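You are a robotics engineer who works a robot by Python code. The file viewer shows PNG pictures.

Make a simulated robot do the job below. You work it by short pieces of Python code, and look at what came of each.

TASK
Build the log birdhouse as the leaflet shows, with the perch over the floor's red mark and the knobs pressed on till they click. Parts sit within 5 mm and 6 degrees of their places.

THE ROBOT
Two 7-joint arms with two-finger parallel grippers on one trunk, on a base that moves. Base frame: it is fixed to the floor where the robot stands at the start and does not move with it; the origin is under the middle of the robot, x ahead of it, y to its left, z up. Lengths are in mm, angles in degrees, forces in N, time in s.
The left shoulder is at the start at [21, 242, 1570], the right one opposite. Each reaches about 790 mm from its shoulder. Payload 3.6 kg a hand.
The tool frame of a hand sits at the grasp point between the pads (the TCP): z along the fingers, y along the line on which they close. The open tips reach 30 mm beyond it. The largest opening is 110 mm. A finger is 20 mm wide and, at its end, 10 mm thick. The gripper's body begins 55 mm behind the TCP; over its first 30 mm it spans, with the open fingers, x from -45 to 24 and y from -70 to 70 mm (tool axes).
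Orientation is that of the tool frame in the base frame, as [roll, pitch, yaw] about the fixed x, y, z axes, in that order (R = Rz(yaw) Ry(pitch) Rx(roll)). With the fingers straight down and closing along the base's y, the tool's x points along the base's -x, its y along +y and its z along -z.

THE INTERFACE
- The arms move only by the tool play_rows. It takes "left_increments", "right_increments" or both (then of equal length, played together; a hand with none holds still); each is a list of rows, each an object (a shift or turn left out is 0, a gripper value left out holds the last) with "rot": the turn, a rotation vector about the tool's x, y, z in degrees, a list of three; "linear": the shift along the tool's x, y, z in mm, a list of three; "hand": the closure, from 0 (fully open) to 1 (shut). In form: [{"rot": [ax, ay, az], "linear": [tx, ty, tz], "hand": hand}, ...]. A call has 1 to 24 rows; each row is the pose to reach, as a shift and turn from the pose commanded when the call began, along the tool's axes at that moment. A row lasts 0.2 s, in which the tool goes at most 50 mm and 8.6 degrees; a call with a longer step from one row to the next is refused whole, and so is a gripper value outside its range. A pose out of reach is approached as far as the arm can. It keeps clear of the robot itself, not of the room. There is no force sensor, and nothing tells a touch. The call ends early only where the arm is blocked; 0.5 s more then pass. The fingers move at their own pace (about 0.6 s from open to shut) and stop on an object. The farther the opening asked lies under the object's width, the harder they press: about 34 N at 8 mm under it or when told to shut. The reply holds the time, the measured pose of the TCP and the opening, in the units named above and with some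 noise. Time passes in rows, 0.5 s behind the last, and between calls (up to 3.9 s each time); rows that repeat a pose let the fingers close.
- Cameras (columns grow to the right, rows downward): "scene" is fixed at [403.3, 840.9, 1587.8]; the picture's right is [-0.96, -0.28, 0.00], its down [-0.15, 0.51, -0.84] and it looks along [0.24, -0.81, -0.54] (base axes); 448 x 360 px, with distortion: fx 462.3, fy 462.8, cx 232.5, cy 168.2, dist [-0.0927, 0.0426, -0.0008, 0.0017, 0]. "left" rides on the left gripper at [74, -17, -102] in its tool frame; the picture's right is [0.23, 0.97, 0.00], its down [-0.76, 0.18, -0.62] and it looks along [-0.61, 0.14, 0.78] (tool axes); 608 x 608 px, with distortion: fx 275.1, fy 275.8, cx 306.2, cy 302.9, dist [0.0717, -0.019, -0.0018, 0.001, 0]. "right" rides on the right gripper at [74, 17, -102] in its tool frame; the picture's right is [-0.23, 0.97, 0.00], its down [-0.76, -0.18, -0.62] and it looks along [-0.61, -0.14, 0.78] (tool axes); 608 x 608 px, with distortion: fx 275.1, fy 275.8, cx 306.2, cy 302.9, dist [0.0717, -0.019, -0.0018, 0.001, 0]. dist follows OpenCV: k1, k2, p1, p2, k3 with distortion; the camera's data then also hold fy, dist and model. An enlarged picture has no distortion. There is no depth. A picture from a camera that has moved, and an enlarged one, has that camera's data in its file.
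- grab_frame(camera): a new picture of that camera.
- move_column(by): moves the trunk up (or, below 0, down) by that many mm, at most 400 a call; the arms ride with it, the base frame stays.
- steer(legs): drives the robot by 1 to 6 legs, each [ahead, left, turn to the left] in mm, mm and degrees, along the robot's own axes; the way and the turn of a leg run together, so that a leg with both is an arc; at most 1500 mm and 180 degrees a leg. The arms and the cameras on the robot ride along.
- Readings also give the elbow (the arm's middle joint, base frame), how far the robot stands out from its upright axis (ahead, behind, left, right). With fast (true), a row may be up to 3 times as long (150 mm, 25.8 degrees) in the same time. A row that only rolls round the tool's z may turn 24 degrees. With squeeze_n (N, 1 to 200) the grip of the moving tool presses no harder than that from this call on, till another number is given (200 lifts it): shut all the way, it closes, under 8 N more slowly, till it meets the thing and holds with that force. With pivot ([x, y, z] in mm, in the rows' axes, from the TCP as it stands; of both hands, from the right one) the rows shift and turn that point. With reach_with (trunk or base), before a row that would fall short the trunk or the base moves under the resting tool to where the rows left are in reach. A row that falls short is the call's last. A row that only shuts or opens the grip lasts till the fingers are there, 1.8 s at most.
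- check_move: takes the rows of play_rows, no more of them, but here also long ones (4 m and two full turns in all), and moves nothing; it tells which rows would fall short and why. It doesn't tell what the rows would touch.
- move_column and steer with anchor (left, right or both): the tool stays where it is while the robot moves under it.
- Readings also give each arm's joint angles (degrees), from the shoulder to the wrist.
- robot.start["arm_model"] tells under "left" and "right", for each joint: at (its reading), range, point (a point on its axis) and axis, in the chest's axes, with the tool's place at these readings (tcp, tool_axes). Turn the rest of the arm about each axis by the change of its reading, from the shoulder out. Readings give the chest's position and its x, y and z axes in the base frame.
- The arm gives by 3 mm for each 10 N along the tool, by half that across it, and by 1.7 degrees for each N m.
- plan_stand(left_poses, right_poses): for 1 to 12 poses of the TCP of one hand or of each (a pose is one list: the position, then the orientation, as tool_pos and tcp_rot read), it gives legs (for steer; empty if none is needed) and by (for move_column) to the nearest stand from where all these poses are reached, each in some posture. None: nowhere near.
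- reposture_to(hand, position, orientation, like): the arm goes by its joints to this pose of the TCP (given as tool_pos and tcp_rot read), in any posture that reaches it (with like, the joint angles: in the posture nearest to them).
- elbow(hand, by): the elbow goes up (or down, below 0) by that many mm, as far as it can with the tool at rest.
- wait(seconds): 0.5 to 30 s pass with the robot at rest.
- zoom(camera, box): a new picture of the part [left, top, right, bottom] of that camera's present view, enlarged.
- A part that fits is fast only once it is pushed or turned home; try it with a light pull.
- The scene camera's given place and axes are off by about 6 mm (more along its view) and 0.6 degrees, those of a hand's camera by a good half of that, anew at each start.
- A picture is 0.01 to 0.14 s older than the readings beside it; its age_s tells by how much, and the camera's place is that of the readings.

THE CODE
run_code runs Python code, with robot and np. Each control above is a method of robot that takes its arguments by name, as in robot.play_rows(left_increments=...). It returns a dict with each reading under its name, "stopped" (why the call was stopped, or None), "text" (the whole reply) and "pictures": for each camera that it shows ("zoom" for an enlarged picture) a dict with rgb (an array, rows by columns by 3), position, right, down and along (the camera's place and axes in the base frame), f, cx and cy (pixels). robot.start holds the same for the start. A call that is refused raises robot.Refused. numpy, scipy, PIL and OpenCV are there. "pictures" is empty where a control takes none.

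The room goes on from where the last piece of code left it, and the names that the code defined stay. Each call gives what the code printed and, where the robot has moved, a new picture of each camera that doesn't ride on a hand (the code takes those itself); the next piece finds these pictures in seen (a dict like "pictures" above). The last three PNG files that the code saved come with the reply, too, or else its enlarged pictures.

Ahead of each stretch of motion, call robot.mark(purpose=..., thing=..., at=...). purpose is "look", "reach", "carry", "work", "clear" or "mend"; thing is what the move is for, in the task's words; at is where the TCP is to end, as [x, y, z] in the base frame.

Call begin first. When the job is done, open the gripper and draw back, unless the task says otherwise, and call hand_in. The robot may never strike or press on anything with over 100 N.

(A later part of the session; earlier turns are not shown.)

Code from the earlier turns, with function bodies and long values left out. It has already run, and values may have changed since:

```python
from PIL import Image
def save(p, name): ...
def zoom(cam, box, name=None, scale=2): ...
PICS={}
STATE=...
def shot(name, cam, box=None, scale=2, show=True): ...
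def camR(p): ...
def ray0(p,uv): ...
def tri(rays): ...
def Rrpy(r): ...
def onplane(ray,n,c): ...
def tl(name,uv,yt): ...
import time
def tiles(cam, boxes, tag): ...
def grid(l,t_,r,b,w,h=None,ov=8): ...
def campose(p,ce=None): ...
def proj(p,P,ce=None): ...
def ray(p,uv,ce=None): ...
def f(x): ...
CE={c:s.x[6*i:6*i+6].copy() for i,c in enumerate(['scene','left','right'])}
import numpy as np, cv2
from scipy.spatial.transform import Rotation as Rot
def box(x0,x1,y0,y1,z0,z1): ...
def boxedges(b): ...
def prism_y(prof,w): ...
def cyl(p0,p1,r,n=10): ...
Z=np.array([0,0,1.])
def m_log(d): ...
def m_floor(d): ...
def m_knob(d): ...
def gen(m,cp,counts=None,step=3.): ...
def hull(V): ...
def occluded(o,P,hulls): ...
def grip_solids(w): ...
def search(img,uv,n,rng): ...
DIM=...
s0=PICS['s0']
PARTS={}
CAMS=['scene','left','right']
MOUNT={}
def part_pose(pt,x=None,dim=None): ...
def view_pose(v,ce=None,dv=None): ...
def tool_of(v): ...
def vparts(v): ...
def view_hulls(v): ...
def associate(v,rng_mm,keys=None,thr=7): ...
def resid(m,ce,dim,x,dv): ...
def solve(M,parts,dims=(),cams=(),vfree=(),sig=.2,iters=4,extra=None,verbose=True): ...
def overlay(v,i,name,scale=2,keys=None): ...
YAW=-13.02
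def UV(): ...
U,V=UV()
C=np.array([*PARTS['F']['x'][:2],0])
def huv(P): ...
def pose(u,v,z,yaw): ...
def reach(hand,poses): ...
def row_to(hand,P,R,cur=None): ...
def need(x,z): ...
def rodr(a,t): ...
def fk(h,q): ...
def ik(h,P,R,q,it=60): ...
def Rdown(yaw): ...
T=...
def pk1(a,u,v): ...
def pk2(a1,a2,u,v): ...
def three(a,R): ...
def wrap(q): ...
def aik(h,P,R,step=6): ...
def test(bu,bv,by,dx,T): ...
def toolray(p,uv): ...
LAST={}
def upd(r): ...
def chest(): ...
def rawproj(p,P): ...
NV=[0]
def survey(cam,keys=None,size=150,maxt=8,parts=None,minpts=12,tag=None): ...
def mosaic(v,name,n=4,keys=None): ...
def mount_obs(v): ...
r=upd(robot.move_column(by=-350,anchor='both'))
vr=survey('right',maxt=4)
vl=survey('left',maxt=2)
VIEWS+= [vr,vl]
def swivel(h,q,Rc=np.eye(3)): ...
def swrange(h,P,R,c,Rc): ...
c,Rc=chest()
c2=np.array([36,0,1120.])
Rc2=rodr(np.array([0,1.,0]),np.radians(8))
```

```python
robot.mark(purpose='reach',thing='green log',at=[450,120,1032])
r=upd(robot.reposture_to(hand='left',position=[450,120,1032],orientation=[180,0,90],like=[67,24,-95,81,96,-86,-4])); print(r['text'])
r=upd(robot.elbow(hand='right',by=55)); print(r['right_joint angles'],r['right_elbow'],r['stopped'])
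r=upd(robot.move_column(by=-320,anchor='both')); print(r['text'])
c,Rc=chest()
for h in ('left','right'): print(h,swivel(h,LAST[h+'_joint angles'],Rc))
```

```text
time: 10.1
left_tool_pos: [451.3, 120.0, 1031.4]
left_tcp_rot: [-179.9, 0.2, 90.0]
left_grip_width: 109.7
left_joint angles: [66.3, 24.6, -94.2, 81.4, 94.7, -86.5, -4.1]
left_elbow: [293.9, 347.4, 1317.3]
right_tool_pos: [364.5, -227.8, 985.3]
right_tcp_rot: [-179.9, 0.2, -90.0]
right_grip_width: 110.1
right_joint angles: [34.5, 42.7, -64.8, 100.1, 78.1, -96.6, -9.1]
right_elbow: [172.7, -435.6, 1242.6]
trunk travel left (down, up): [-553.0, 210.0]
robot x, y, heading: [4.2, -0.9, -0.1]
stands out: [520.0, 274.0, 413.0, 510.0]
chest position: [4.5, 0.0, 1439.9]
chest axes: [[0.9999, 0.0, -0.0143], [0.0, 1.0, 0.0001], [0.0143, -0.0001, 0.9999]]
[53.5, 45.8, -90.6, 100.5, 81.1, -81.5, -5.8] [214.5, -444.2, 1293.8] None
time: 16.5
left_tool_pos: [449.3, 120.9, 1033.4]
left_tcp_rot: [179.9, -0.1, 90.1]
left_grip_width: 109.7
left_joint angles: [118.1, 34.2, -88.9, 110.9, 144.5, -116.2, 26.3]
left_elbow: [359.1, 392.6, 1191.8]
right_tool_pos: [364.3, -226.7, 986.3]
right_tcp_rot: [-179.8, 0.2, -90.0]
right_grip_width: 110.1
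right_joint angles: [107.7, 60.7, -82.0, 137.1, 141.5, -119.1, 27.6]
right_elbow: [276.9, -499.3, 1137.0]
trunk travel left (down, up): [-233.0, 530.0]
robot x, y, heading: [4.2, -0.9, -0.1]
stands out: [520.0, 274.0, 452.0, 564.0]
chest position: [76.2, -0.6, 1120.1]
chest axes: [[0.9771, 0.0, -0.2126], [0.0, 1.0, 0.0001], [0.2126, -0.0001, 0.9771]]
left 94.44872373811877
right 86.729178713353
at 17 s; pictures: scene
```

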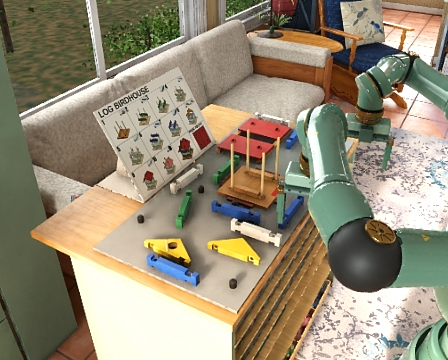

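```python
vr=survey('right',maxt=4); vl=survey('left',maxt=7); VIEWS+= [vr,vl]
for v in (vr,vl):
    Rm,tm=mount_obs(v); print(len(v['tiles']),tm,np.degrees(Rot.from_matrix(Rm@MOUNT[v['cam']][0].T).as_rotvec()))
save(vl['full'],'b.png')
def test2(bu,bv,T):
    c0,Rc=chest(); c=np.array([bu+72,bv,1120.])
    for lab,h,u,v,z,yaw in T:
        ss,D=swrange(h,np.array([u,v,z]),Rdown(yaw),c,Rc)
        if ss:
            b=max(ss,key=lambda x:x[1]); print(f'{lab:8s}{h[0]} D{D:4.0f} sw {ss[0][0]:4.0f}..{ss[-1][0]:4.0f} best {b[0]:4.0f} mg{b[1]:3.0f}',b[2].round(0))
        else: print(f'{lab:8s}{h[0]} D{D:4.0f} none')
T+=[('W1','left',-157,-212,826,-90),('B1','right',-151,67,826,90),('K1','left',-139,384,815,0)]
test2(-465,-40,T)
```

```text
4 [  75.65   18.05 -101.53] [ 0.02  0.13 -0.01]
3 [  73.1  -16.  -101. ] [-0.19 -0.16 -0.09]
G1      r D 312 sw   51.. 139 best   55 mg 15 [  58.   26.  -67.  129.  118. -148.   58.]
G2      r D 310 sw   52.. 120 best   56 mg 15 [  43.   44.  -42.  129.  117. -147.   30.]
W1      r D 249 none
W2      r D 536 sw  -12.. 132 best   76 mg 56 [  79.   44.  -67.   66.  107. -108.   53.]
B3      r D 399 sw   46.. 122 best   66 mg 36 [  54.   51.  -45.  108.  109. -127.   -2.]
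back hi r D 515 sw   58.. 134 best   94 mg 25 [ 112.    2.  -89.   74.  137. -116.   21.]
back lo r D 517 sw   18.. 146 best   82 mg 25 [  89.    2.  -89.   73.  111. -105.   15.]
fr hi   r D 436 sw   66.. 142 best   94 mg 26 [ 113.    7.  -87.   98.  138. -114.   40.]
fr lo   r D 439 sw   42.. 154 best   78 mg 30 [  85.    7.  -89.   98.  110. -112.   37.]
R hi    r D 447 sw   66.. 142 best   90 mg 26 [ 109.   14.  -84.   96.  138. -120.  123.]
R lo    r D 446 sw   44.. 148 best   84 mg 37 [  91.   14.  -90.   96.  113. -107.  116.]
G3      l D 551 sw    8.. 140 best   84 mg 26 [  90.    3.  -89.   59.  111. -101.   -2.]
G4      l D 501 sw  -23.. 133 best   77 mg 55 [  81.   37.  -74.   79.  108. -109.    6.]
W3      l D 287 sw   53.. 117 best   57 mg 10 [  36.   48.  -36.  134.  117. -147.  119.]
W4      l D 593 sw  -19.. 137 best   89 mg 26 [ 93.   3. -91.  32. 116. -97. -36.]
B1      l D 279 sw   54.. 138 best   54 mg  8 [  53.   30.  -66.  136.  120. -153.   63.]
B2      l D 374 sw   47.. 127 best   63 mg 30 [  60.   40.  -57.  114.  111. -132.  115.]
B4      l D 451 sw   38.. 114 best   74 mg 50 [  45.   66.  -34.   94.  108. -114.   55.]
K4      l D 593 sw  -14.. 138 best   -6 mg 29 [  76.    7.   10.   31.   33. -117.   28.]
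back hi l D 476 sw   64.. 140 best   84 mg 27 [ 106.   16.  -80.   87.  137. -126.   26.]
fr hi   l D 390 sw   67.. 147 best  103 mg 25 [ 121.   21.  -95.  111.  139. -103.   30.]
fr lo   l D 392 sw   50.. 146 best   66 mg 34 [  73.   20.  -75.  110.  111. -129.   40.]
L hi    l D 411 sw   69.. 145 best   97 mg 25 [ 116.   28.  -92.  105.  139. -111.  113.]
L lo    l D 411 sw   49.. 137 best   69 mg 39 [  77.   26.  -73.  105.  113. -125.  117.]
R hi    l D 458 sw   66.. 142 best   90 mg 26 [ 109.   10.  -84.   92.  138. -119.  123.]
W1      l D 478 none
B1      r D 426 sw   44.. 120 best   68 mg 16 [  77.   -7.  -89.  101.  108. -122.   58.]
K1      l D 317 sw   62.. 126 best   62 mg 16 [  -8.   53.   20.  128.  109. -135.   70.]
at 17 s; pictures: b.png
```

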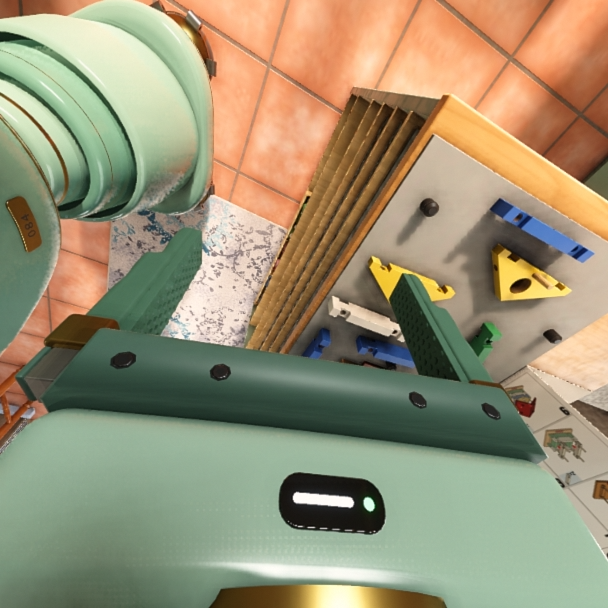

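```python
tgt=C+(-478)*U+(-55)*V; x,y,hd=LAST['robot x, y, heading']; th=YAW-hd
d=Rot.from_euler('z',-(hd+th/2),degrees=True).apply(tgt-[x,y,0])/np.sinc(th/360)
print(tgt,d,th)
robot.mark(purpose='reach',thing='green log',at=(C-33*U+66*V+[0,0,1033]).round().tolist())
r=upd(robot.steer(legs=[[round(d[0],1),round(d[1],1),round(th,2)]])); print(r['text'])
print(huv(LAST['robot x, y, heading']))
vr=survey('right',maxt=8); vl=survey('left',maxt=8); VIEWS+= [vr,vl]
for v in (vr,vl):
    Rm,tm=mount_obs(v); print(len(v['tiles']),tm,np.degrees(Rot.from_matrix(Rm@MOUNT[v['cam']][0].T).as_rotvec()))
save(vr['full'],'a.png'); save(vl['full'],'b.png')
```

```text
[ 185.9 -237.4    0. ] [ 207.97 -214.65    0.  ] -12.92
time: 20.0
left_tool_pos: [653.0, -208.9, 1032.6]
left_tcp_rot: [-180.0, -0.2, 77.9]
left_grip_width: 109.7
left_joint angles: [119.5, 31.5, -89.6, 111.7, 144.9, -115.7, 29.3]
left_elbow: [623.4, 59.7, 1196.6]
right_tool_pos: [495.0, -530.9, 988.5]
right_tcp_rot: [180.0, -0.1, -102.4]
right_grip_width: 110.1
right_joint angles: [106.5, 65.2, -80.8, 139.6, 140.7, -118.3, 25.2]
right_elbow: [323.9, -787.2, 1132.3]
trunk travel left (down, up): [-234.0, 529.0]
robot x, y, heading: [189.8, -232.1, -12.2]
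stands out: [521.0, 288.0, 459.0, 556.0]
chest position: [276.0, -233.4, 1124.1]
chest axes: [[0.9517, -0.2111, -0.2228], [0.2128, 0.977, -0.017], [0.2213, -0.0312, 0.9747]]
[-475.4   -48.95]
4 [  75.21   18.11 -100.27] [ 0.25 -0.06 -0.08]
7 [  72.48  -16.08 -100.75] [-0.13 -0.12  0.06]
at 20 s; pictures: scene, a.png, b.png
```

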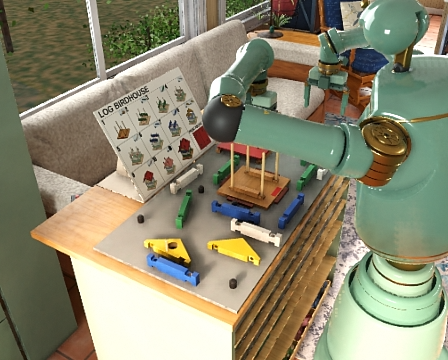

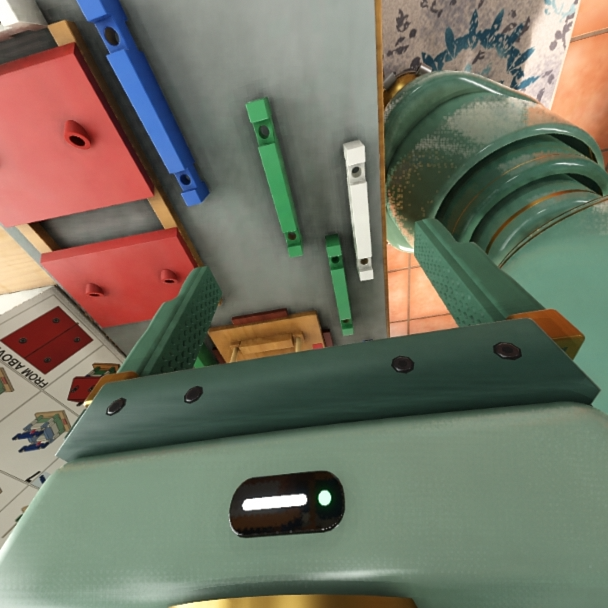

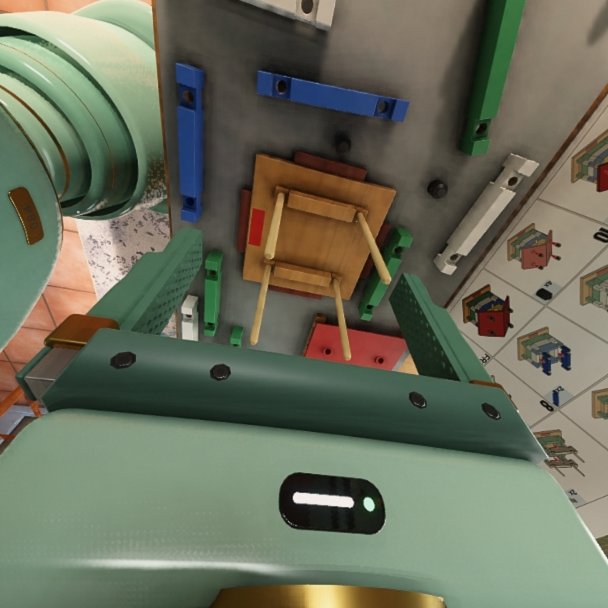

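```python
for i,c in ((1,'right'),(2,'left')):
    VIEWS[i]['state']={h:(np.array(robot.start[h+'_tool_pos'],float),np.array(robot.start[h+'_tcp_rot'],float)) for h in ('left','right')}
    VIEWS[i]['w']=110
for v in VIEWS: v.setdefault('parts',list(PARTS))
for c in ('left','right'):
    ms=[mount_obs(v) for v in VIEWS if v['cam']==c]
    MOUNT[c]=(Rot.from_matrix([m[0] for m in ms]).mean().as_matrix(),np.mean([m[1] for m in ms],0)); print(c,MOUNT[c][1])
def rebase(v):
    if v['cam']=='scene': return v
    Tp,Tr=v['state'][v['cam']]; R=Rrpy(Tr); Rm,tm=MOUNT[v['cam']]; Rc=R@Rm
    for p in v['tiles']+([v['full']] if 'full' in v else []):
        if 'orig' not in p: p['orig']=(np.array(p['position']),camR(p))
        p['position']=Tp+R@tm; p['right'],p['down'],p['along']=Rc.T
    return v
for v in VIEWS: rebase(v)
HV=[v for v in VIEWS if v['cam']!='scene']
t=time.time()
for v in HV:
    v['vsig']=np.array([.5]*3+[5]*3); v['dv']=np.zeros(6)
    for rng,sg in [(5,2),(3,1),(1.5,.5)]:
        M=associate(v,rng); solve(M,[],vfree=[v],sig=sg,verbose=(rng==1.5),iters=4)
    print(v['tag'],v['dv'])
print(time.time()-t)
```

```text
left [  72.7   -16.53 -101.07]
right [  74.11   17.35 -101.03]
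n 1220 med 0.237 in.3 0.6
R0 [-0.01 -0.25 -0.06  1.59  0.02 -3.84]
n 890 med 0.221 in.3 0.63
L0 [-0.22  0.05 -0.13 -0.02 -0.43 -2.47]
n 898 med 0.201 in.3 0.68
R1 [-0.24 -0.12 -0.26  5.8   2.49 -1.2 ]
n 327 med 0.142 in.3 0.75
L2 [-0.08  0.03 -0.03 -0.7  -0.13  1.82]
n 876 med 0.214 in.3 0.63
R3 [-0.19 -0.17 -0.18  5.49  2.82 -0.84]
n 327 med 0.134 in.3 0.77
L4 [-0.1   0.06 -0.02 -0.62 -0.02  1.97]
n 899 med 0.183 in.3 0.68
R5 [-0.24 -0.13 -0.2   5.13  1.61 -0.88]
n 759 med 0.276 in.3 0.53
L6 [ 0.23 -0.17  0.03  2.97  0.82 -1.03]
n 703 med 0.36 in.3 0.43
R7 [ 0.15 -0.37 -0.22  1.36  1.42 -0.84]
n 1858 med 0.345 in.3 0.46
L8 [ 0.03  0.04 -0.09  1.99  3.9   0.89]
41.29097247123718
at 20 s; pictures: none, as the robot has not moved
```

```python
t=time.time()
D_=['L','W','H','NW','ND','S','HR','FA','FB','FT','DR','DH','SL','SW','SH','PW','PH','M0','M1','MW','KH','KR','KT','Z0','TR']
for v in HV: v['vsig']=np.array([.06]*3+[.4]*3)
for rng,sg in [(1.8,.8),(1.2,.35),(.8,.2)]:
    M=sum([associate(v,rng) for v in VIEWS],[])
    sd=solve(M,list(PARTS),D_,CAMS,vfree=HV,sig=sg,iters=5)
print(time.time()-t)
print({k:round(v,2) for k,v in DIM.items()}); print(CE); print({c:sd[('c',c)] for c in CAMS})
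for k in PARTS: print(k,PARTS[k]['x'],sd[('p',k)])
for v in HV: print(v['tag'],v['dv'],round(float(np.median(np.abs(np.concatenate([m['r'] for m in M if m['v'] is v])))),2))
mosaic(VIEWS[-1],'a.png'); mosaic(VIEWS[-2],'b.png')
```

```text
n 12201 med 0.173 in.3 0.7
n 12429 med 0.14 in.3 0.75
n 12336 med 0.126 in.3 0.77
54.70247673988342
{'L': 143.6, 'W': 15.82, 'H': 30.17, 'NW': 17.72, 'ND': 7.48, 'S': 100.0, 'HR': 4.77, 'FA': 85.14, 'FB': 84.89, 'FT': 10.33, 'DR': 3.98, 'DH': 156.76, 'TR': 2.38, 'SL': 41.08, 'SW': 7.97, 'SH': 16.2, 'PW': 8.0, 'PH': 8.41, 'M0': -81.43, 'M1': -65.19, 'MW': 24.96, 'KH': 20.79, 'KT': 4.78, 'KR': 8.8, 'Z0': 775.71}
{'scene': array([ -0.03,   0.07,  -0.04,  -1.03,   2.94, -12.31]), 'left': array([ 0.41,  0.2 ,  0.16,  0.64, -3.86, -5.54]), 'right': array([-0.08,  0.2 , -0.1 , -2.04,  0.08, -0.88])}
{'scene': array([0.02, 0.05, 0.03, 1.02, 1.32, 1.37]), 'left': array([0.03, 0.04, 0.05, 0.33, 0.96, 1.19]), 'right': array([0.03, 0.04, 0.05, 0.32, 0.96, 1.18])}
G1 [ 513.07 -387.44   77.14] [0.33 0.34 0.06]
G2 [ 525.46 -528.81   77.1 ] [0.43 0.46 0.09]
G3 [ 768.78 -349.17   76.97] [0.47 0.46 0.08]
G4 [ 824.17 -117.09   98.63] [0.48 0.45 0.09]
W1 [ 460.26 -467.78   77.07] [0.37 0.38 0.07]
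W2 [ 702.7  -731.82  -14.23] [0.67 0.73 0.24]
W3 [604.58 -73.08 -12.39] [0.32 0.31 0.07]
W4 [ 872.08 -263.45   72.43] [0.54 0.51 0.09]
B1 [ 529.1  -193.     76.26] [0.26 0.26 0.06]
B2 [ 679.77 -141.67   -7.98] [0.36 0.34 0.06]
B3 [ 594.35 -629.34   79.43] [0.54 0.57 0.08]
B4 [764.28 118.24 -12.86] [0.5  0.49 0.07]
K1 [613.11 115.25   0.06] [0.4  0.41 7.07]
K2 [ 694.37 -182.17    0.1 ] [0.39 0.36 7.07]
K3 [ 813.48 -227.76   -0.02] [0.52 0.49 7.07]
K4 [928.03 -44.34  -0.06] [0.61 0.56 7.07]
F [ 663.01 -293.36  -12.9 ] [0.37 0.36 0.06]
R0 [ 0.01 -0.03 -0.01  0.12  0.08 -0.15] 0.1
L0 [-0.    0.05 -0.   -0.3  -0.18 -0.37] 0.13
R1 [-0.02  0.02 -0.04  0.47  0.07 -0.12] 0.1
L2 [-0.02 -0.01  0.03  0.05  0.07  0.29] 0.1
R3 [ 0.02 -0.03  0.03  0.14  0.47  0.29] 0.1
L4 [-0.03 -0.01  0.04  0.02  0.09  0.33] 0.11
R5 [-0.04  0.01  0.01 -0.25 -0.63  0.25] 0.1
L6 [ 0.06 -0.04  0.01  0.12  0.13 -0.17] 0.18
R7 [ 0.01 -0.01  0.02 -0.22 -0.02 -0.25] 0.15
L8 [-0.05 -0.02 -0.08 -0.14 -0.15 -0.09] 0.11
at 20 s; pictures: a.png, b.png
```

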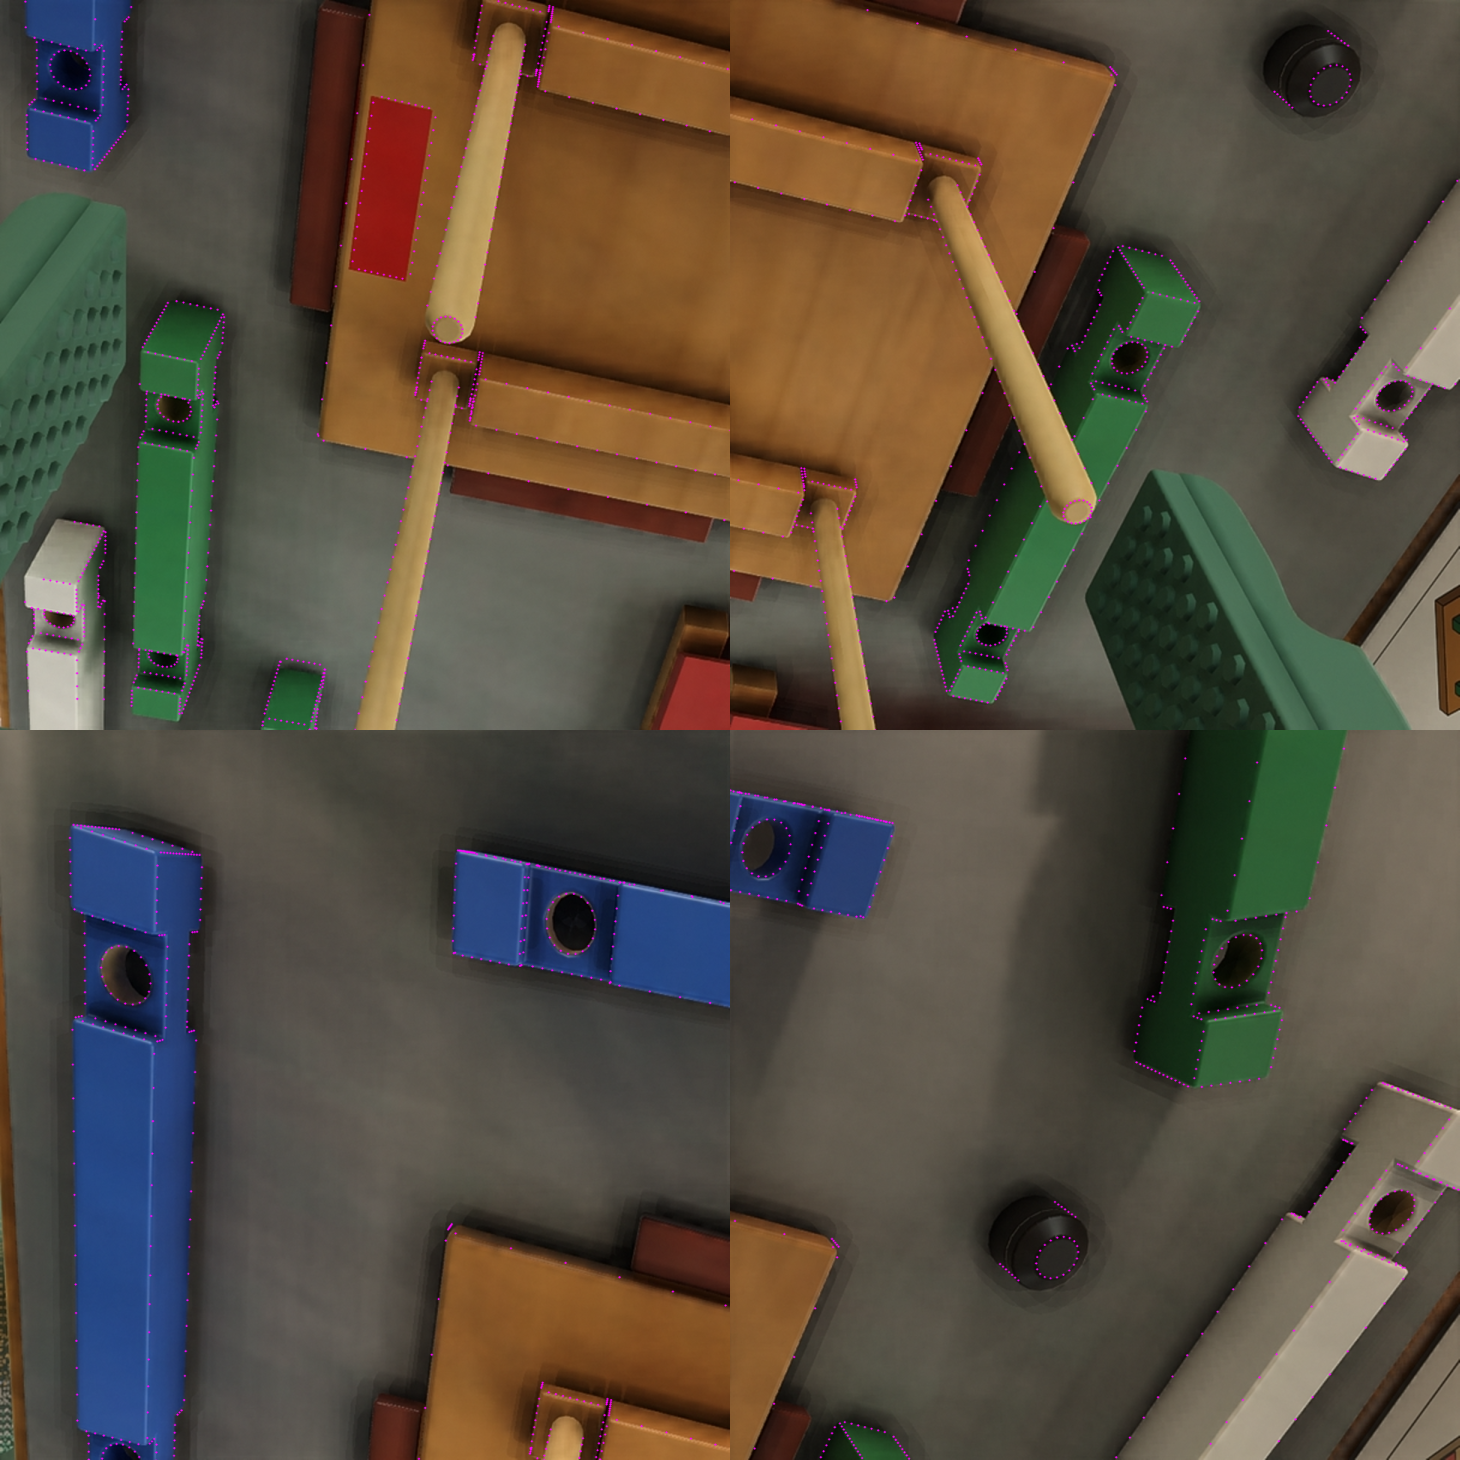

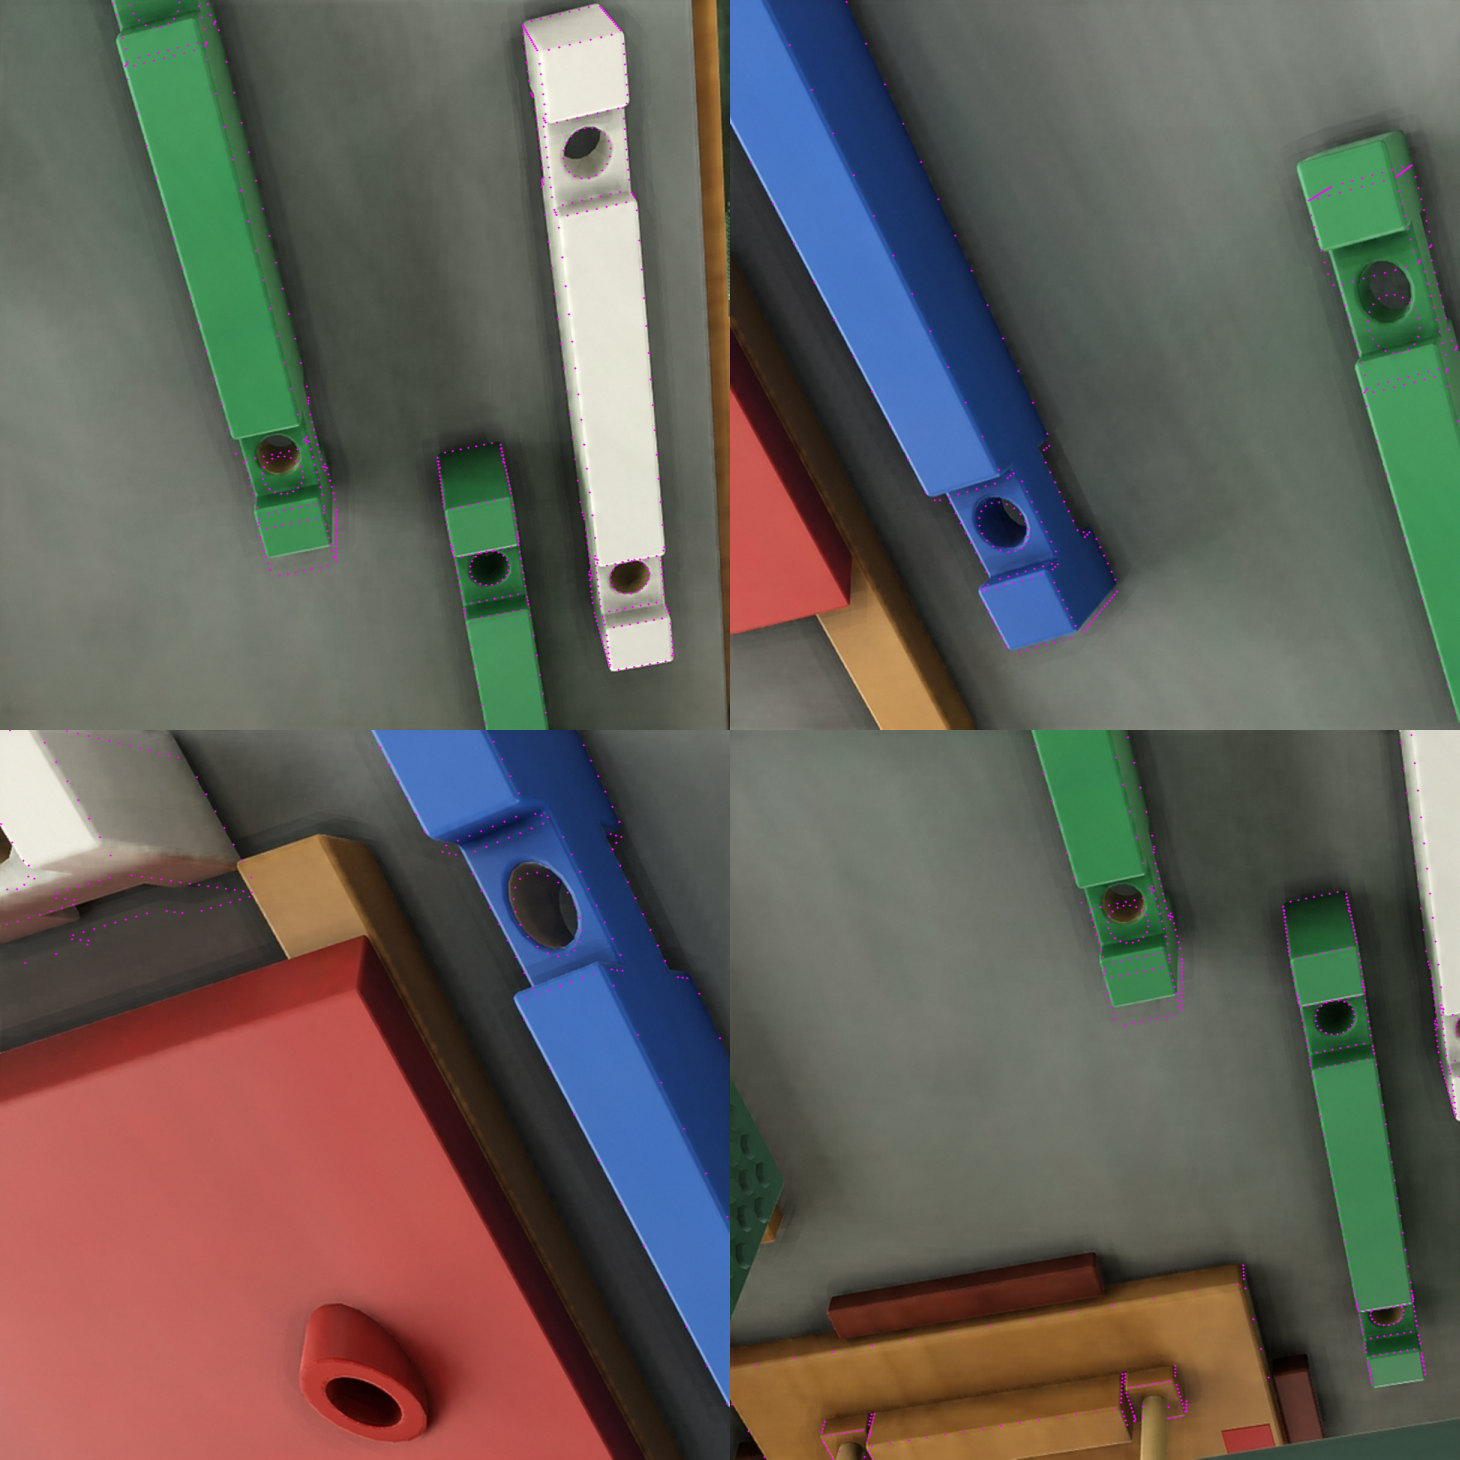

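```python
def refit(k,views,steps=((5,2),(3,1),(1.5,.4),(.8,.2)),dims=()):
    for rng,sg in steps:
        M=sum([associate(v,rng,[k]) for v in views],[]); sd=solve(M,[k],dims,sig=sg,verbose=(rng==steps[-1][0]))
    print(k,PARTS[k]['x'],sd[('p',k)]); return M
PARTS['G2']['x'][:2]-=4*V[:2]; PARTS['B3']['x'][:2]-=1*V[:2]; PARTS['W2']['x'][:2]-=5*V[:2]
for k in ('G2','B3','W2','G1','W1','B4','K1','K4'): refit(k,VIEWS,((3,1),(1.5,.4),(.8,.2)))
for rng,sg in [(.8,.2),(.7,.15)]:
    M=sum([associate(v,rng) for v in VIEWS],[])
    sd=solve(M,list(PARTS),D_,CAMS,vfree=HV,sig=sg,iters=5)
print({k:round(v,2) for k,v in DIM.items()}); print(CE)
for k in PARTS: print(k,PARTS[k]['x'],round(float(np.median(np.abs(np.concatenate([m['r'] for m in M if m['k']==k])))),2))
for n,c,b in [('fl1','left',[150,215,230,295]),('fl2','left',[375,260,455,340]),('fr1','right',[165,255,245,335]),('fr2','right',[395,205,475,285])]:
    shot(n,c,b,show=False,scale=1); rebase(dict(cam=c,tiles=[PICS[n]],state=dict(STATE)))
Image.fromarray(np.concatenate([np.concatenate([PICS[a]['rgb'],PICS[b]['rgb']],1) for a,b in (('fl1','fl2'),('fr1','fr2'))],0).astype(np.uint8)).save('a.png')
```

```text
n 583 med 0.181 in.3 0.75
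G2 [ 524.28 -533.87   77.28] [0.04 0.06 0.05]
n 483 med 0.161 in.3 0.65
B3 [ 594.21 -630.17   79.4 ] [0.05 0.07 0.06]
n 234 med 0.338 in.3 0.46
W2 [ 702.47 -733.13  -12.62] [0.13 0.2  0.19]
n 1204 med 0.116 in.3 0.79
G1 [ 513.07 -387.44   77.14] [0.03 0.03 0.03]
n 740 med 0.11 in.3 0.85
W1 [ 460.26 -467.78   77.07] [0.03 0.05 0.04]
n 672 med 0.16 in.3 0.7
B4 [764.29 118.25 -12.87] [0.06 0.04 0.04]
n 175 med 0.149 in.3 0.75
K1 [613.11 115.24   0.06] [0.09 0.08 7.07]
n 72 med 0.094 in.3 0.89
K4 [928.03 -44.34  -0.06] [0.17 0.13 7.07]
n 12652 med 0.123 in.3 0.79
n 12619 med 0.122 in.3 0.8
{'L': 143.63, 'W': 15.85, 'H': 30.14, 'NW': 17.73, 'ND': 7.49, 'S': 100.02, 'HR': 4.79, 'FA': 85.13, 'FB': 84.94, 'FT': 10.29, 'DR': 3.99, 'DH': 156.79, 'TR': 2.41, 'SL': 41.09, 'SW': 7.98, 'SH': 16.24, 'PW': 8.0, 'PH': 8.44, 'M0': -81.4, 'M1': -65.15, 'MW': 24.91, 'KH': 20.76, 'KT': 4.73, 'KR': 8.8, 'Z0': 775.97}
{'scene': array([  0.01,   0.09,  -0.02,  -1.43,   3.75, -12.29]), 'left': array([ 0.41,  0.2 ,  0.17,  0.61, -3.67, -5.73]), 'right': array([-0.12,  0.2 , -0.12, -2.08, -0.09, -1.14])}
G1 [ 513.02 -387.61   77.13] 0.12
G2 [ 524.27 -534.04   77.31] 0.14
G3 [ 768.78 -349.47   76.97] 0.13
G4 [ 824.19 -117.27   98.6 ] 0.19
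W1 [ 460.22 -467.99   77.11] 0.11
W2 [ 702.5  -733.67  -13.4 ] 0.15
W3 [604.61 -73.21 -12.44] 0.13
W4 [ 872.14 -263.75   72.42] 0.14
B1 [ 529.09 -193.16   76.24] 0.1
B2 [ 679.78 -141.84   -8.  ] 0.14
B3 [ 594.3  -630.12   79.47] 0.11
B4 [764.35 118.13 -12.9 ] 0.17
K1 [613.15 115.09   0.04] 0.15
K2 [ 694.4  -182.32    0.12] 0.12
K3 [ 813.57 -228.3    -0.  ] 0.18
K4 [928.04 -44.52  -0.07] 0.09
F [ 662.97 -293.57  -12.92] 0.09
at 20 s; pictures: a.png
```

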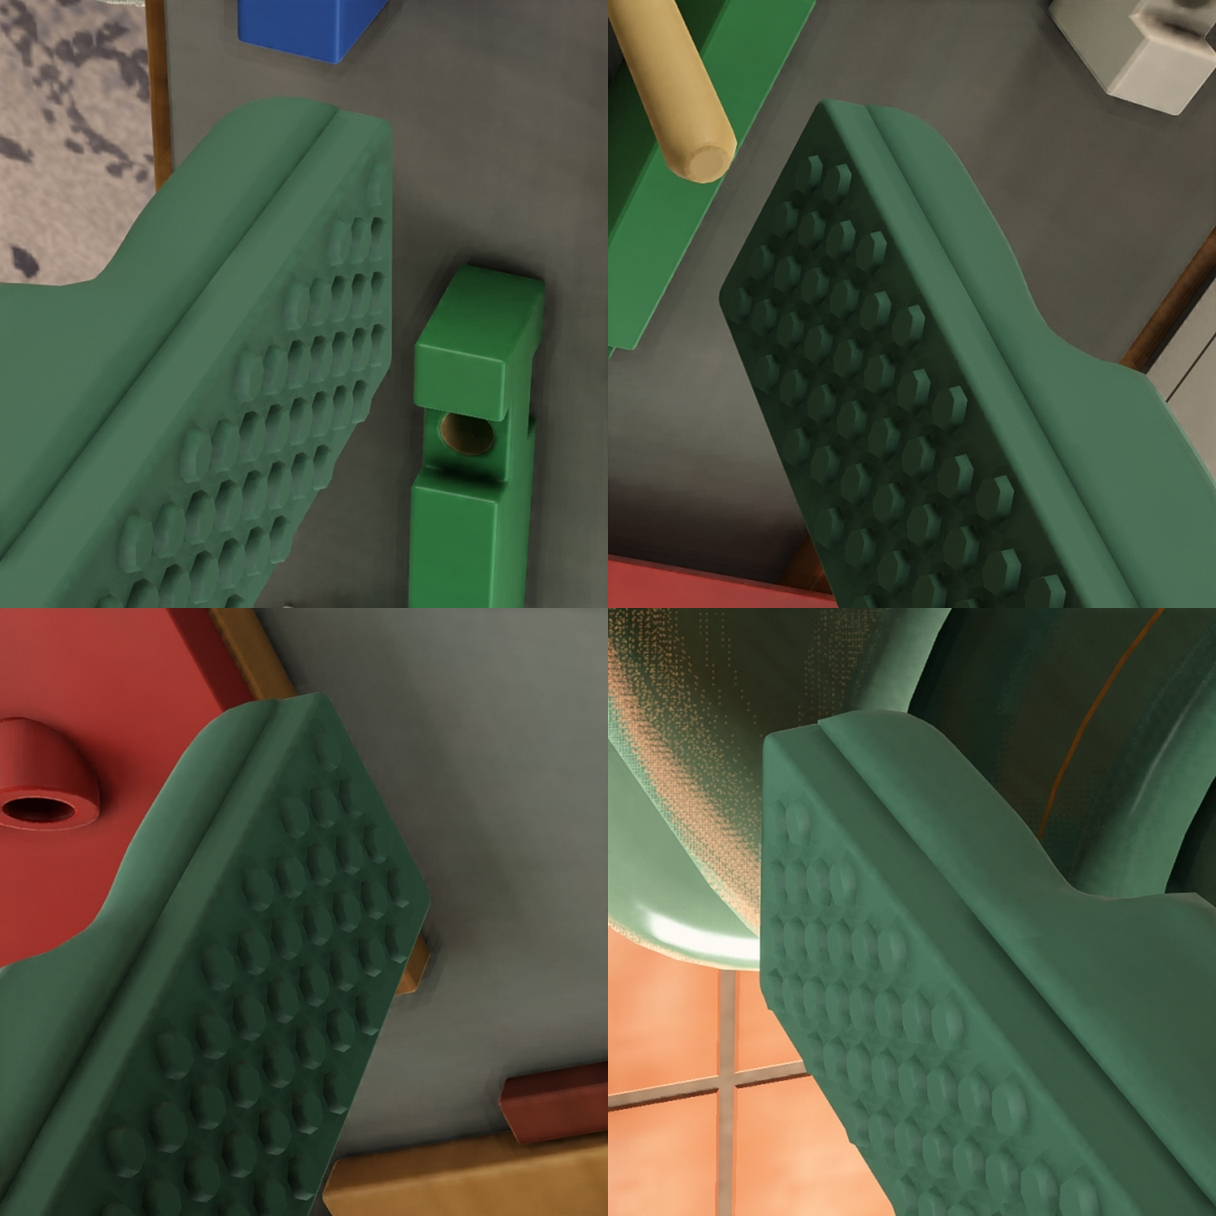

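```python
for n,uv,y in [('fl1',(392,122),-1),('fl1',(391,368),-1),('fl2',(822-608,98),1),('fl2',(718-608,298),1),('fr1',(322,691-608),-1),('fr1',(431,895-608),-1),('fr2',(763-608,735-608),1),('fr2',(760-608,988-608),1)]:
    r_=toolray(PICS[n],uv); print(n,onplane(r_,[0,1,0],y*55.3),onplane(r_,[0,0,1],30))
```

```text
fl1 [  9.53 -55.3   31.28] [ 10.2  -54.94  30.  ]
fl1 [ -9.83 -55.3   31.19] [ -9.04 -54.96  30.  ]
fl2 [ 9.78 55.3  30.95] [10.27 54.79 30.  ]
fl2 [-9.41 55.3  30.83] [-8.86 54.85 30.  ]
fr1 [  9.56 -55.3   31.55] [ 10.33 -54.48  30.  ]
fr1 [ -9.78 -55.3   31.96] [ -8.53 -54.27  30.  ]
fr2 [10.6  55.3  29.38] [10.3  55.49 30.  ]
fr2 [-8.14 55.3  29.31] [-8.58 55.51 30.  ]
at 20 s; pictures: none, as the robot has not moved
```

```python
U,V=UV(); C=np.array([*PARTS['F']['x'][:2],0]); YAW=PARTS['F']['x'][2]
zt=DIM['Z0']+16
for lab,uv in [('P apex',(783,666)),('P Lb',(613,697)),('P Lt',(627,683)),('P Rb',(861,774)),('P Rt',(869,762)),('A apex',(483,671)),('A Lb',(306,686)),('A Lt',(317,676)),('A Rb',(524,783)),('A Rt',(534,770)),('A hole',(447,703)),('A perch',(418,727))]:
    print(lab,huv(onplane(ray(s0,uv),Z,zt)))
s2=PICS['s2']
for z in (796,):
  for lab,uv in [('R1 a',(61,369)),('R1 b',(192,256)),('R1 c',(571,357)),('R1 d',(457,479)),('R2 a',(245,213)),('R2 b',(362,115)),('R2 c',(724,204)),('R2 d',(625,305))]:
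    print(lab,huv(onplane(ray(s2,uv),Z,z)))
v=VIEWS[-2]; print([p['box'] for p in v['tiles']])
ra=shot('ra','right',[0,30,210,240]); rb=shot('rb','right',[20,190,210,380])
for p in (ra,rb): rebase(dict(cam='right',tiles=[p],state=dict(STATE)))
sr=shot('sr','scene',[225,110,300,170])
```

```text
P apex [-86.3 240. ]
P Lb [-18.86 306.22]
P Lt [-19.55 293.05]
P Rb [-160.35  294.17]
P Rt [-160.04  284.29]
A apex [ 53.59 322.72]
A Lb [129.6  379.01]
A Lt [129.49 369.72]
A Rb [-13.52 383.53]
A Rt [-12.75 373.17]
A hole [ 55.7  353.23]
A perch [ 58.14 375.91]
R1 a [ 215.62 -137.45]
R1 b [ 216.62 -243.76]
R1 c [  46.29 -242.95]
R1 d [  44.58 -138.17]
R2 a [ 215.88 -287.64]
R2 b [ 215.52 -393.39]
R2 c [  45.04 -392.47]
R2 d [  45.18 -291.97]
[[np.float64(235.0), np.float64(141.0), np.float64(385.0), np.float64(291.0)], [np.float64(129.0), np.float64(70.0), np.float64(279.0), np.float64(220.0)], [np.float64(0.0), np.float64(0.0), np.float64(150.0), np.float64(150.0)], [np.float64(211.0), np.float64(200.0), np.float64(361.0), np.float64(350.0)]]
at 20 s; pictures: ra.png, rb.png, sr.png
```

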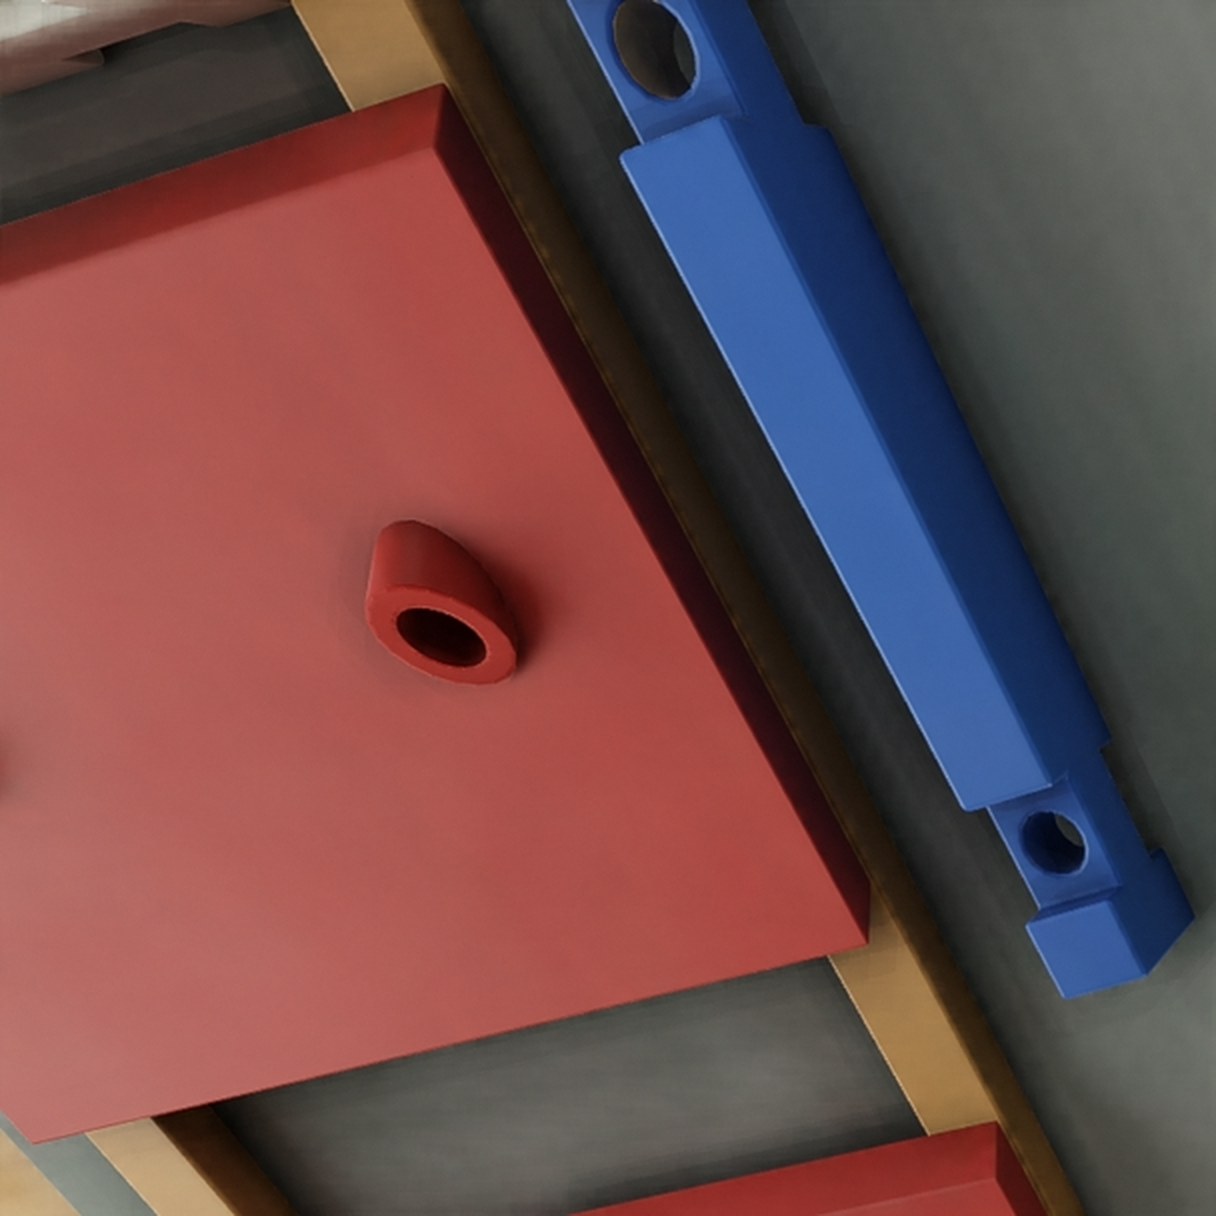

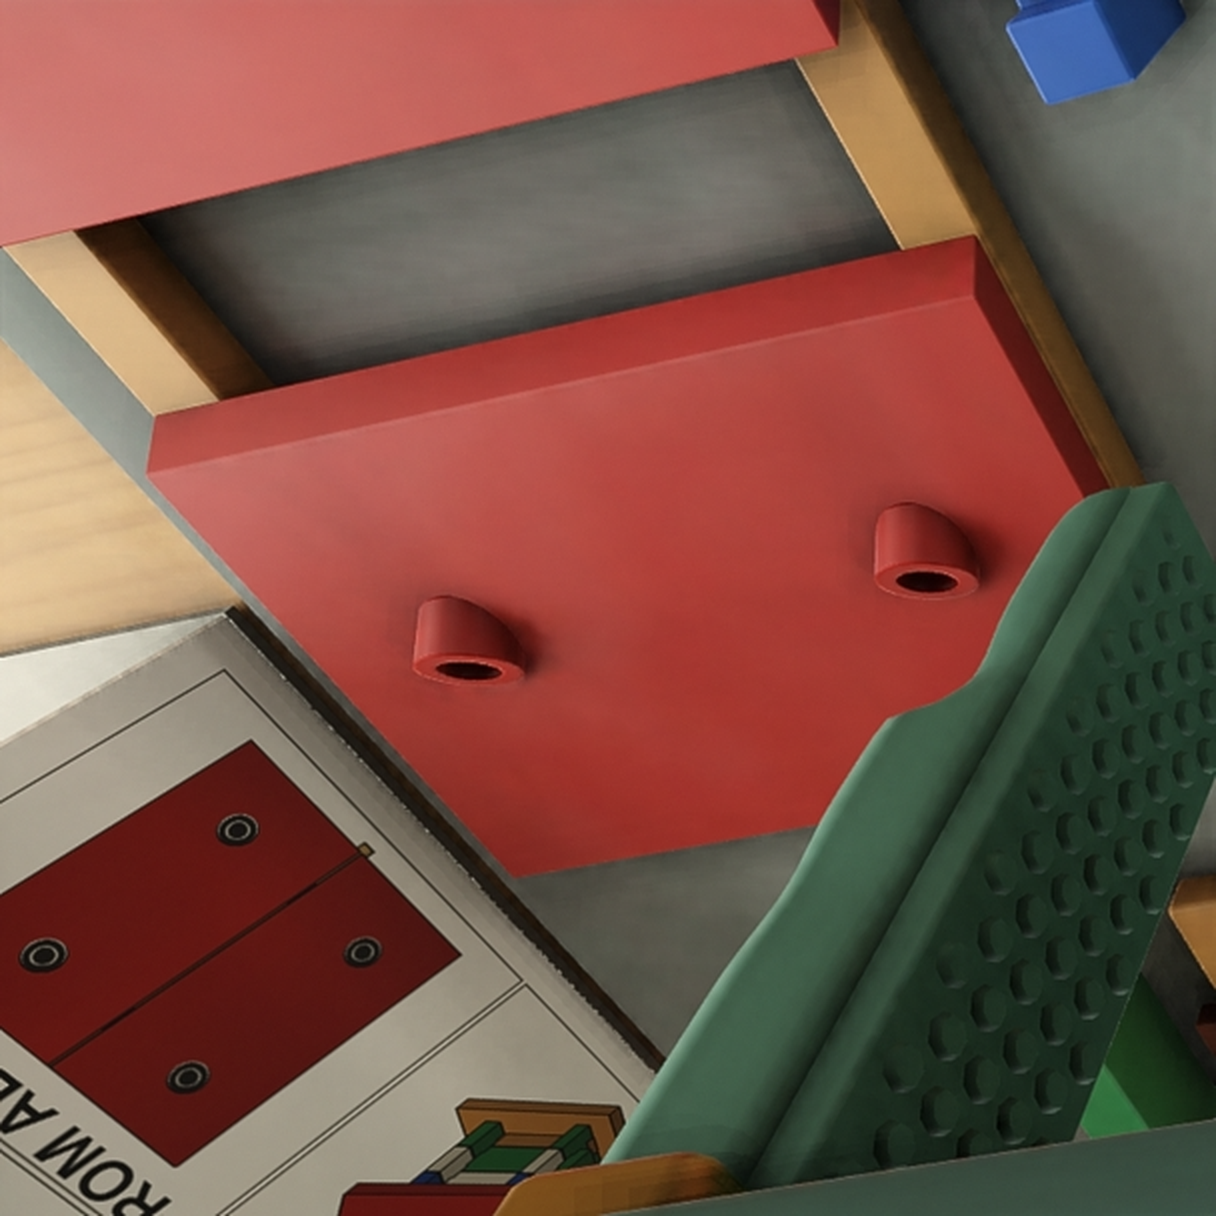

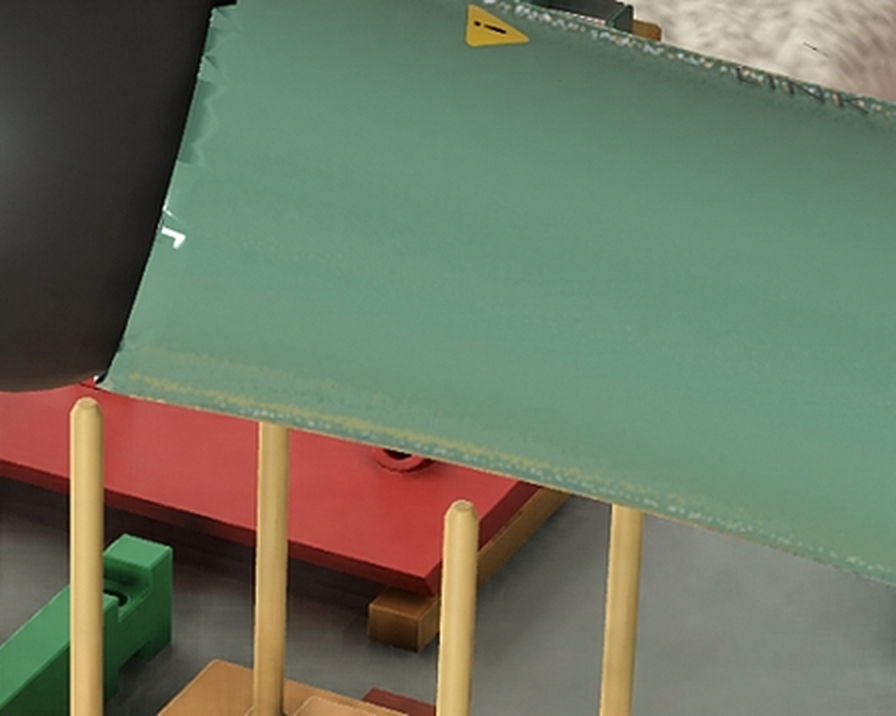

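```python
lib3=r'''
def m_roof(d):
    L,W,T,th=d['RL'],d['RW'],d['RT'],np.radians(d['RA']); s=d['RS']
    prof=[(0,T),(-W,T),(-W-d['RS2'],0),(-s,0)]
    E=[];n=4
    for i in range(4):
        a=prof[i]; b=prof[(i+1)%4]
        for x in (-L/2,L/2): E.append((np.array([x,a[0],a[1]]),np.array([x,b[0],b[1]])))
        E.append((np.array([-L/2,a[0],a[1]]),np.array([L/2,a[0],a[1]])))
    nz=np.array([0,np.sin(th),np.cos(th)]); ci=[];cy=[]; sol=[np.array([[x,a,b] for x in (-L/2,L/2) for a,b in prof])]
    for sx in (-1,1):
        c=np.array([sx*d['S']/2,d['BY'],d['BZ']]); ci+=[(c,d['BR'],nz),(c,d['BI'],nz)]; cy.append((c-nz*7,c,d['BR'])); sol.append(cyl(c-nz*12,c,d['BR']))
    return dict(edges=E,circles=ci,cyls=cy,solids=sol)
def m_gable(d,perch=False):
    L,W,NW,ND,S,HR=[d[k] for k in ('GL','GW','NW','ND','S','HR')]; HE,HA=d['HE'],d['HA']
    a,b=S/2-NW/2,S/2+NW/2
    prof=[(-L/2,0),(-b,0),(-b,ND),(-a,ND),(-a,0),(a,0),(a,ND),(b,ND),(b,0),(L/2,0),(L/2,HE),(0,HA),(-L/2,HE)]
    def ex(p): return np.array([[x,y,z] for x,z in p for y in (-W/2,W/2)])
    sol=[ex([(-L/2,ND),(L/2,ND),(L/2,HE),(0,HA),(-L/2,HE)]),box(-a,a,-W/2,W/2,0,ND+1),box(-L/2,-b,-W/2,W/2,0,ND+1),box(b,L/2,-W/2,W/2,0,ND+1)]
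    ci=[(np.array([s*S/2,0,ND]),HR,Z) for s in (-1,1)]; cy=[]; Y=np.array([0,1.,0])
    if perch:
        ci+=[(np.array([0,s*W/2,d['EZ']]),d['ER'],Y) for s in (-1,1)]+[(np.array([0,W/2+d['PL'],d['PZ']]),d['PR'],Y)]
        cy.append((np.array([0,W/2,d['PZ']]),np.array([0,W/2+d['PL'],d['PZ']]),d['PR'])); sol.append(cyl(*cy[0]))
    return dict(edges=prism_y(prof,W),circles=ci,cyls=cy,solids=sol)
def m_gableP(d): return m_gable(d,True)
'''
exec(lib3); open('lib3.py','w').write(lib3)
DIM.update(RL=170.,RW=104.,RT=8.,RA=35.,RS=5.6,RS2=5.6,BY=-55.,BZ=14.,BR=8.,BI=4.8,RZ=12.,GL=143.6,GW=15.9,HE=10.,HA=60.,EZ=28.,ER=13.,PL=30.,PZ=6.,PR=4.)
def W2(u,v): return (C+u*U+v*V)[:2]
Rx90=Rot.from_euler('x',90,degrees=True).as_matrix()
for k,m,u,v,a in [('GP','m_gable',-89.6,300.2,4.9),('GA','m_gableP',58,381.3,-1.8)]:
    PARTS[k]=dict(model=m,x=np.array([*W2(u,v),YAW+a]),local=lambda d:(Rx90,np.array([0,0,d['GW']/2])))
for k,u,v in [('R1',130.5,-138),('R2',130.4,-289)]:
    PARTS[k]=dict(model='m_roof',x=np.array([*W2(u,v),YAW]),local=lambda d:(np.eye(3),np.array([0,0,d['RZ']])))
for v in VIEWS: v['parts']=list(PARTS)
VIEWS[-2]['tiles']+=[ra,rb]
VG=[VIEWS[0],VIEWS[2],VIEWS[-3],VIEWS[-1],VIEWS[-2],VIEWS[1]]
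ex=['GP','GA','R1','R2']; dx=['RL','RW','RT','RA','RS','RS2','BY','BZ','BR','BI','RZ','GL','GW','HE','HA','EZ','ER','PL','PZ','PR']
for rng,sg,dd in [(4,2,[]),(4,2,dx),(3,1,dx),(2,.6,dx),(1.3,.4,dx),(.8,.2,dx)]:
    M=sum([associate(v,rng,ex,thr=5) for v in VG],[]); sd=solve(M,ex,dd,sig=sg)
print({k:(round(DIM[k],2),round(float(sd[('d',k)][0]),2)) for k in dx})
for k in ex: print(k,huv(PARTS[k]['x']),PARTS[k]['x'][2]-YAW)
Image.fromarray(np.concatenate([np.concatenate([overlay(VIEWS[0],i,None) for i in r_],1) for r_ in ((12,13),(1,2))],0)).save('a.png')
overlay(VIEWS[-2],5,'b.png');
```

```text
n 1860 med 0.541 in.3 0.31
n 1872 med 0.207 in.3 0.61
n 1874 med 0.118 in.3 0.79
n 1884 med 0.104 in.3 0.82
n 1877 med 0.099 in.3 0.83
n 1871 med 0.094 in.3 0.84
{'RL': (169.42, 0.17), 'RW': (106.33, 0.17), 'RT': (10.29, 0.19), 'RA': (35.24, 1.09), 'RS': (7.18, 0.32), 'RS2': (7.02, 0.17), 'BY': (-55.88, 0.14), 'BZ': (16.01, 0.19), 'BR': (5.17, 0.07), 'BI': (5.2, 0.08), 'RZ': (11.5, 0.18), 'GL': (144.18, 0.19), 'GW': (15.64, 0.08), 'HE': (10.67, 0.14), 'HA': (61.08, 0.13), 'EZ': (29.61, 0.17), 'ER': (13.79, 0.13), 'PL': (31.45, 0.22), 'PZ': (7.63, 0.11), 'PR': (3.93, 0.08)}
GP [-90.36 300.53] 2.9356518127920594
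GA [ 57.39 383.53] -3.096248226836245
R1 [ 130.05 -134.98] -0.01280285195430153
R2 [ 130.01 -284.88] 0.020233538107918392
at 20 s; pictures: a.png, b.png
```

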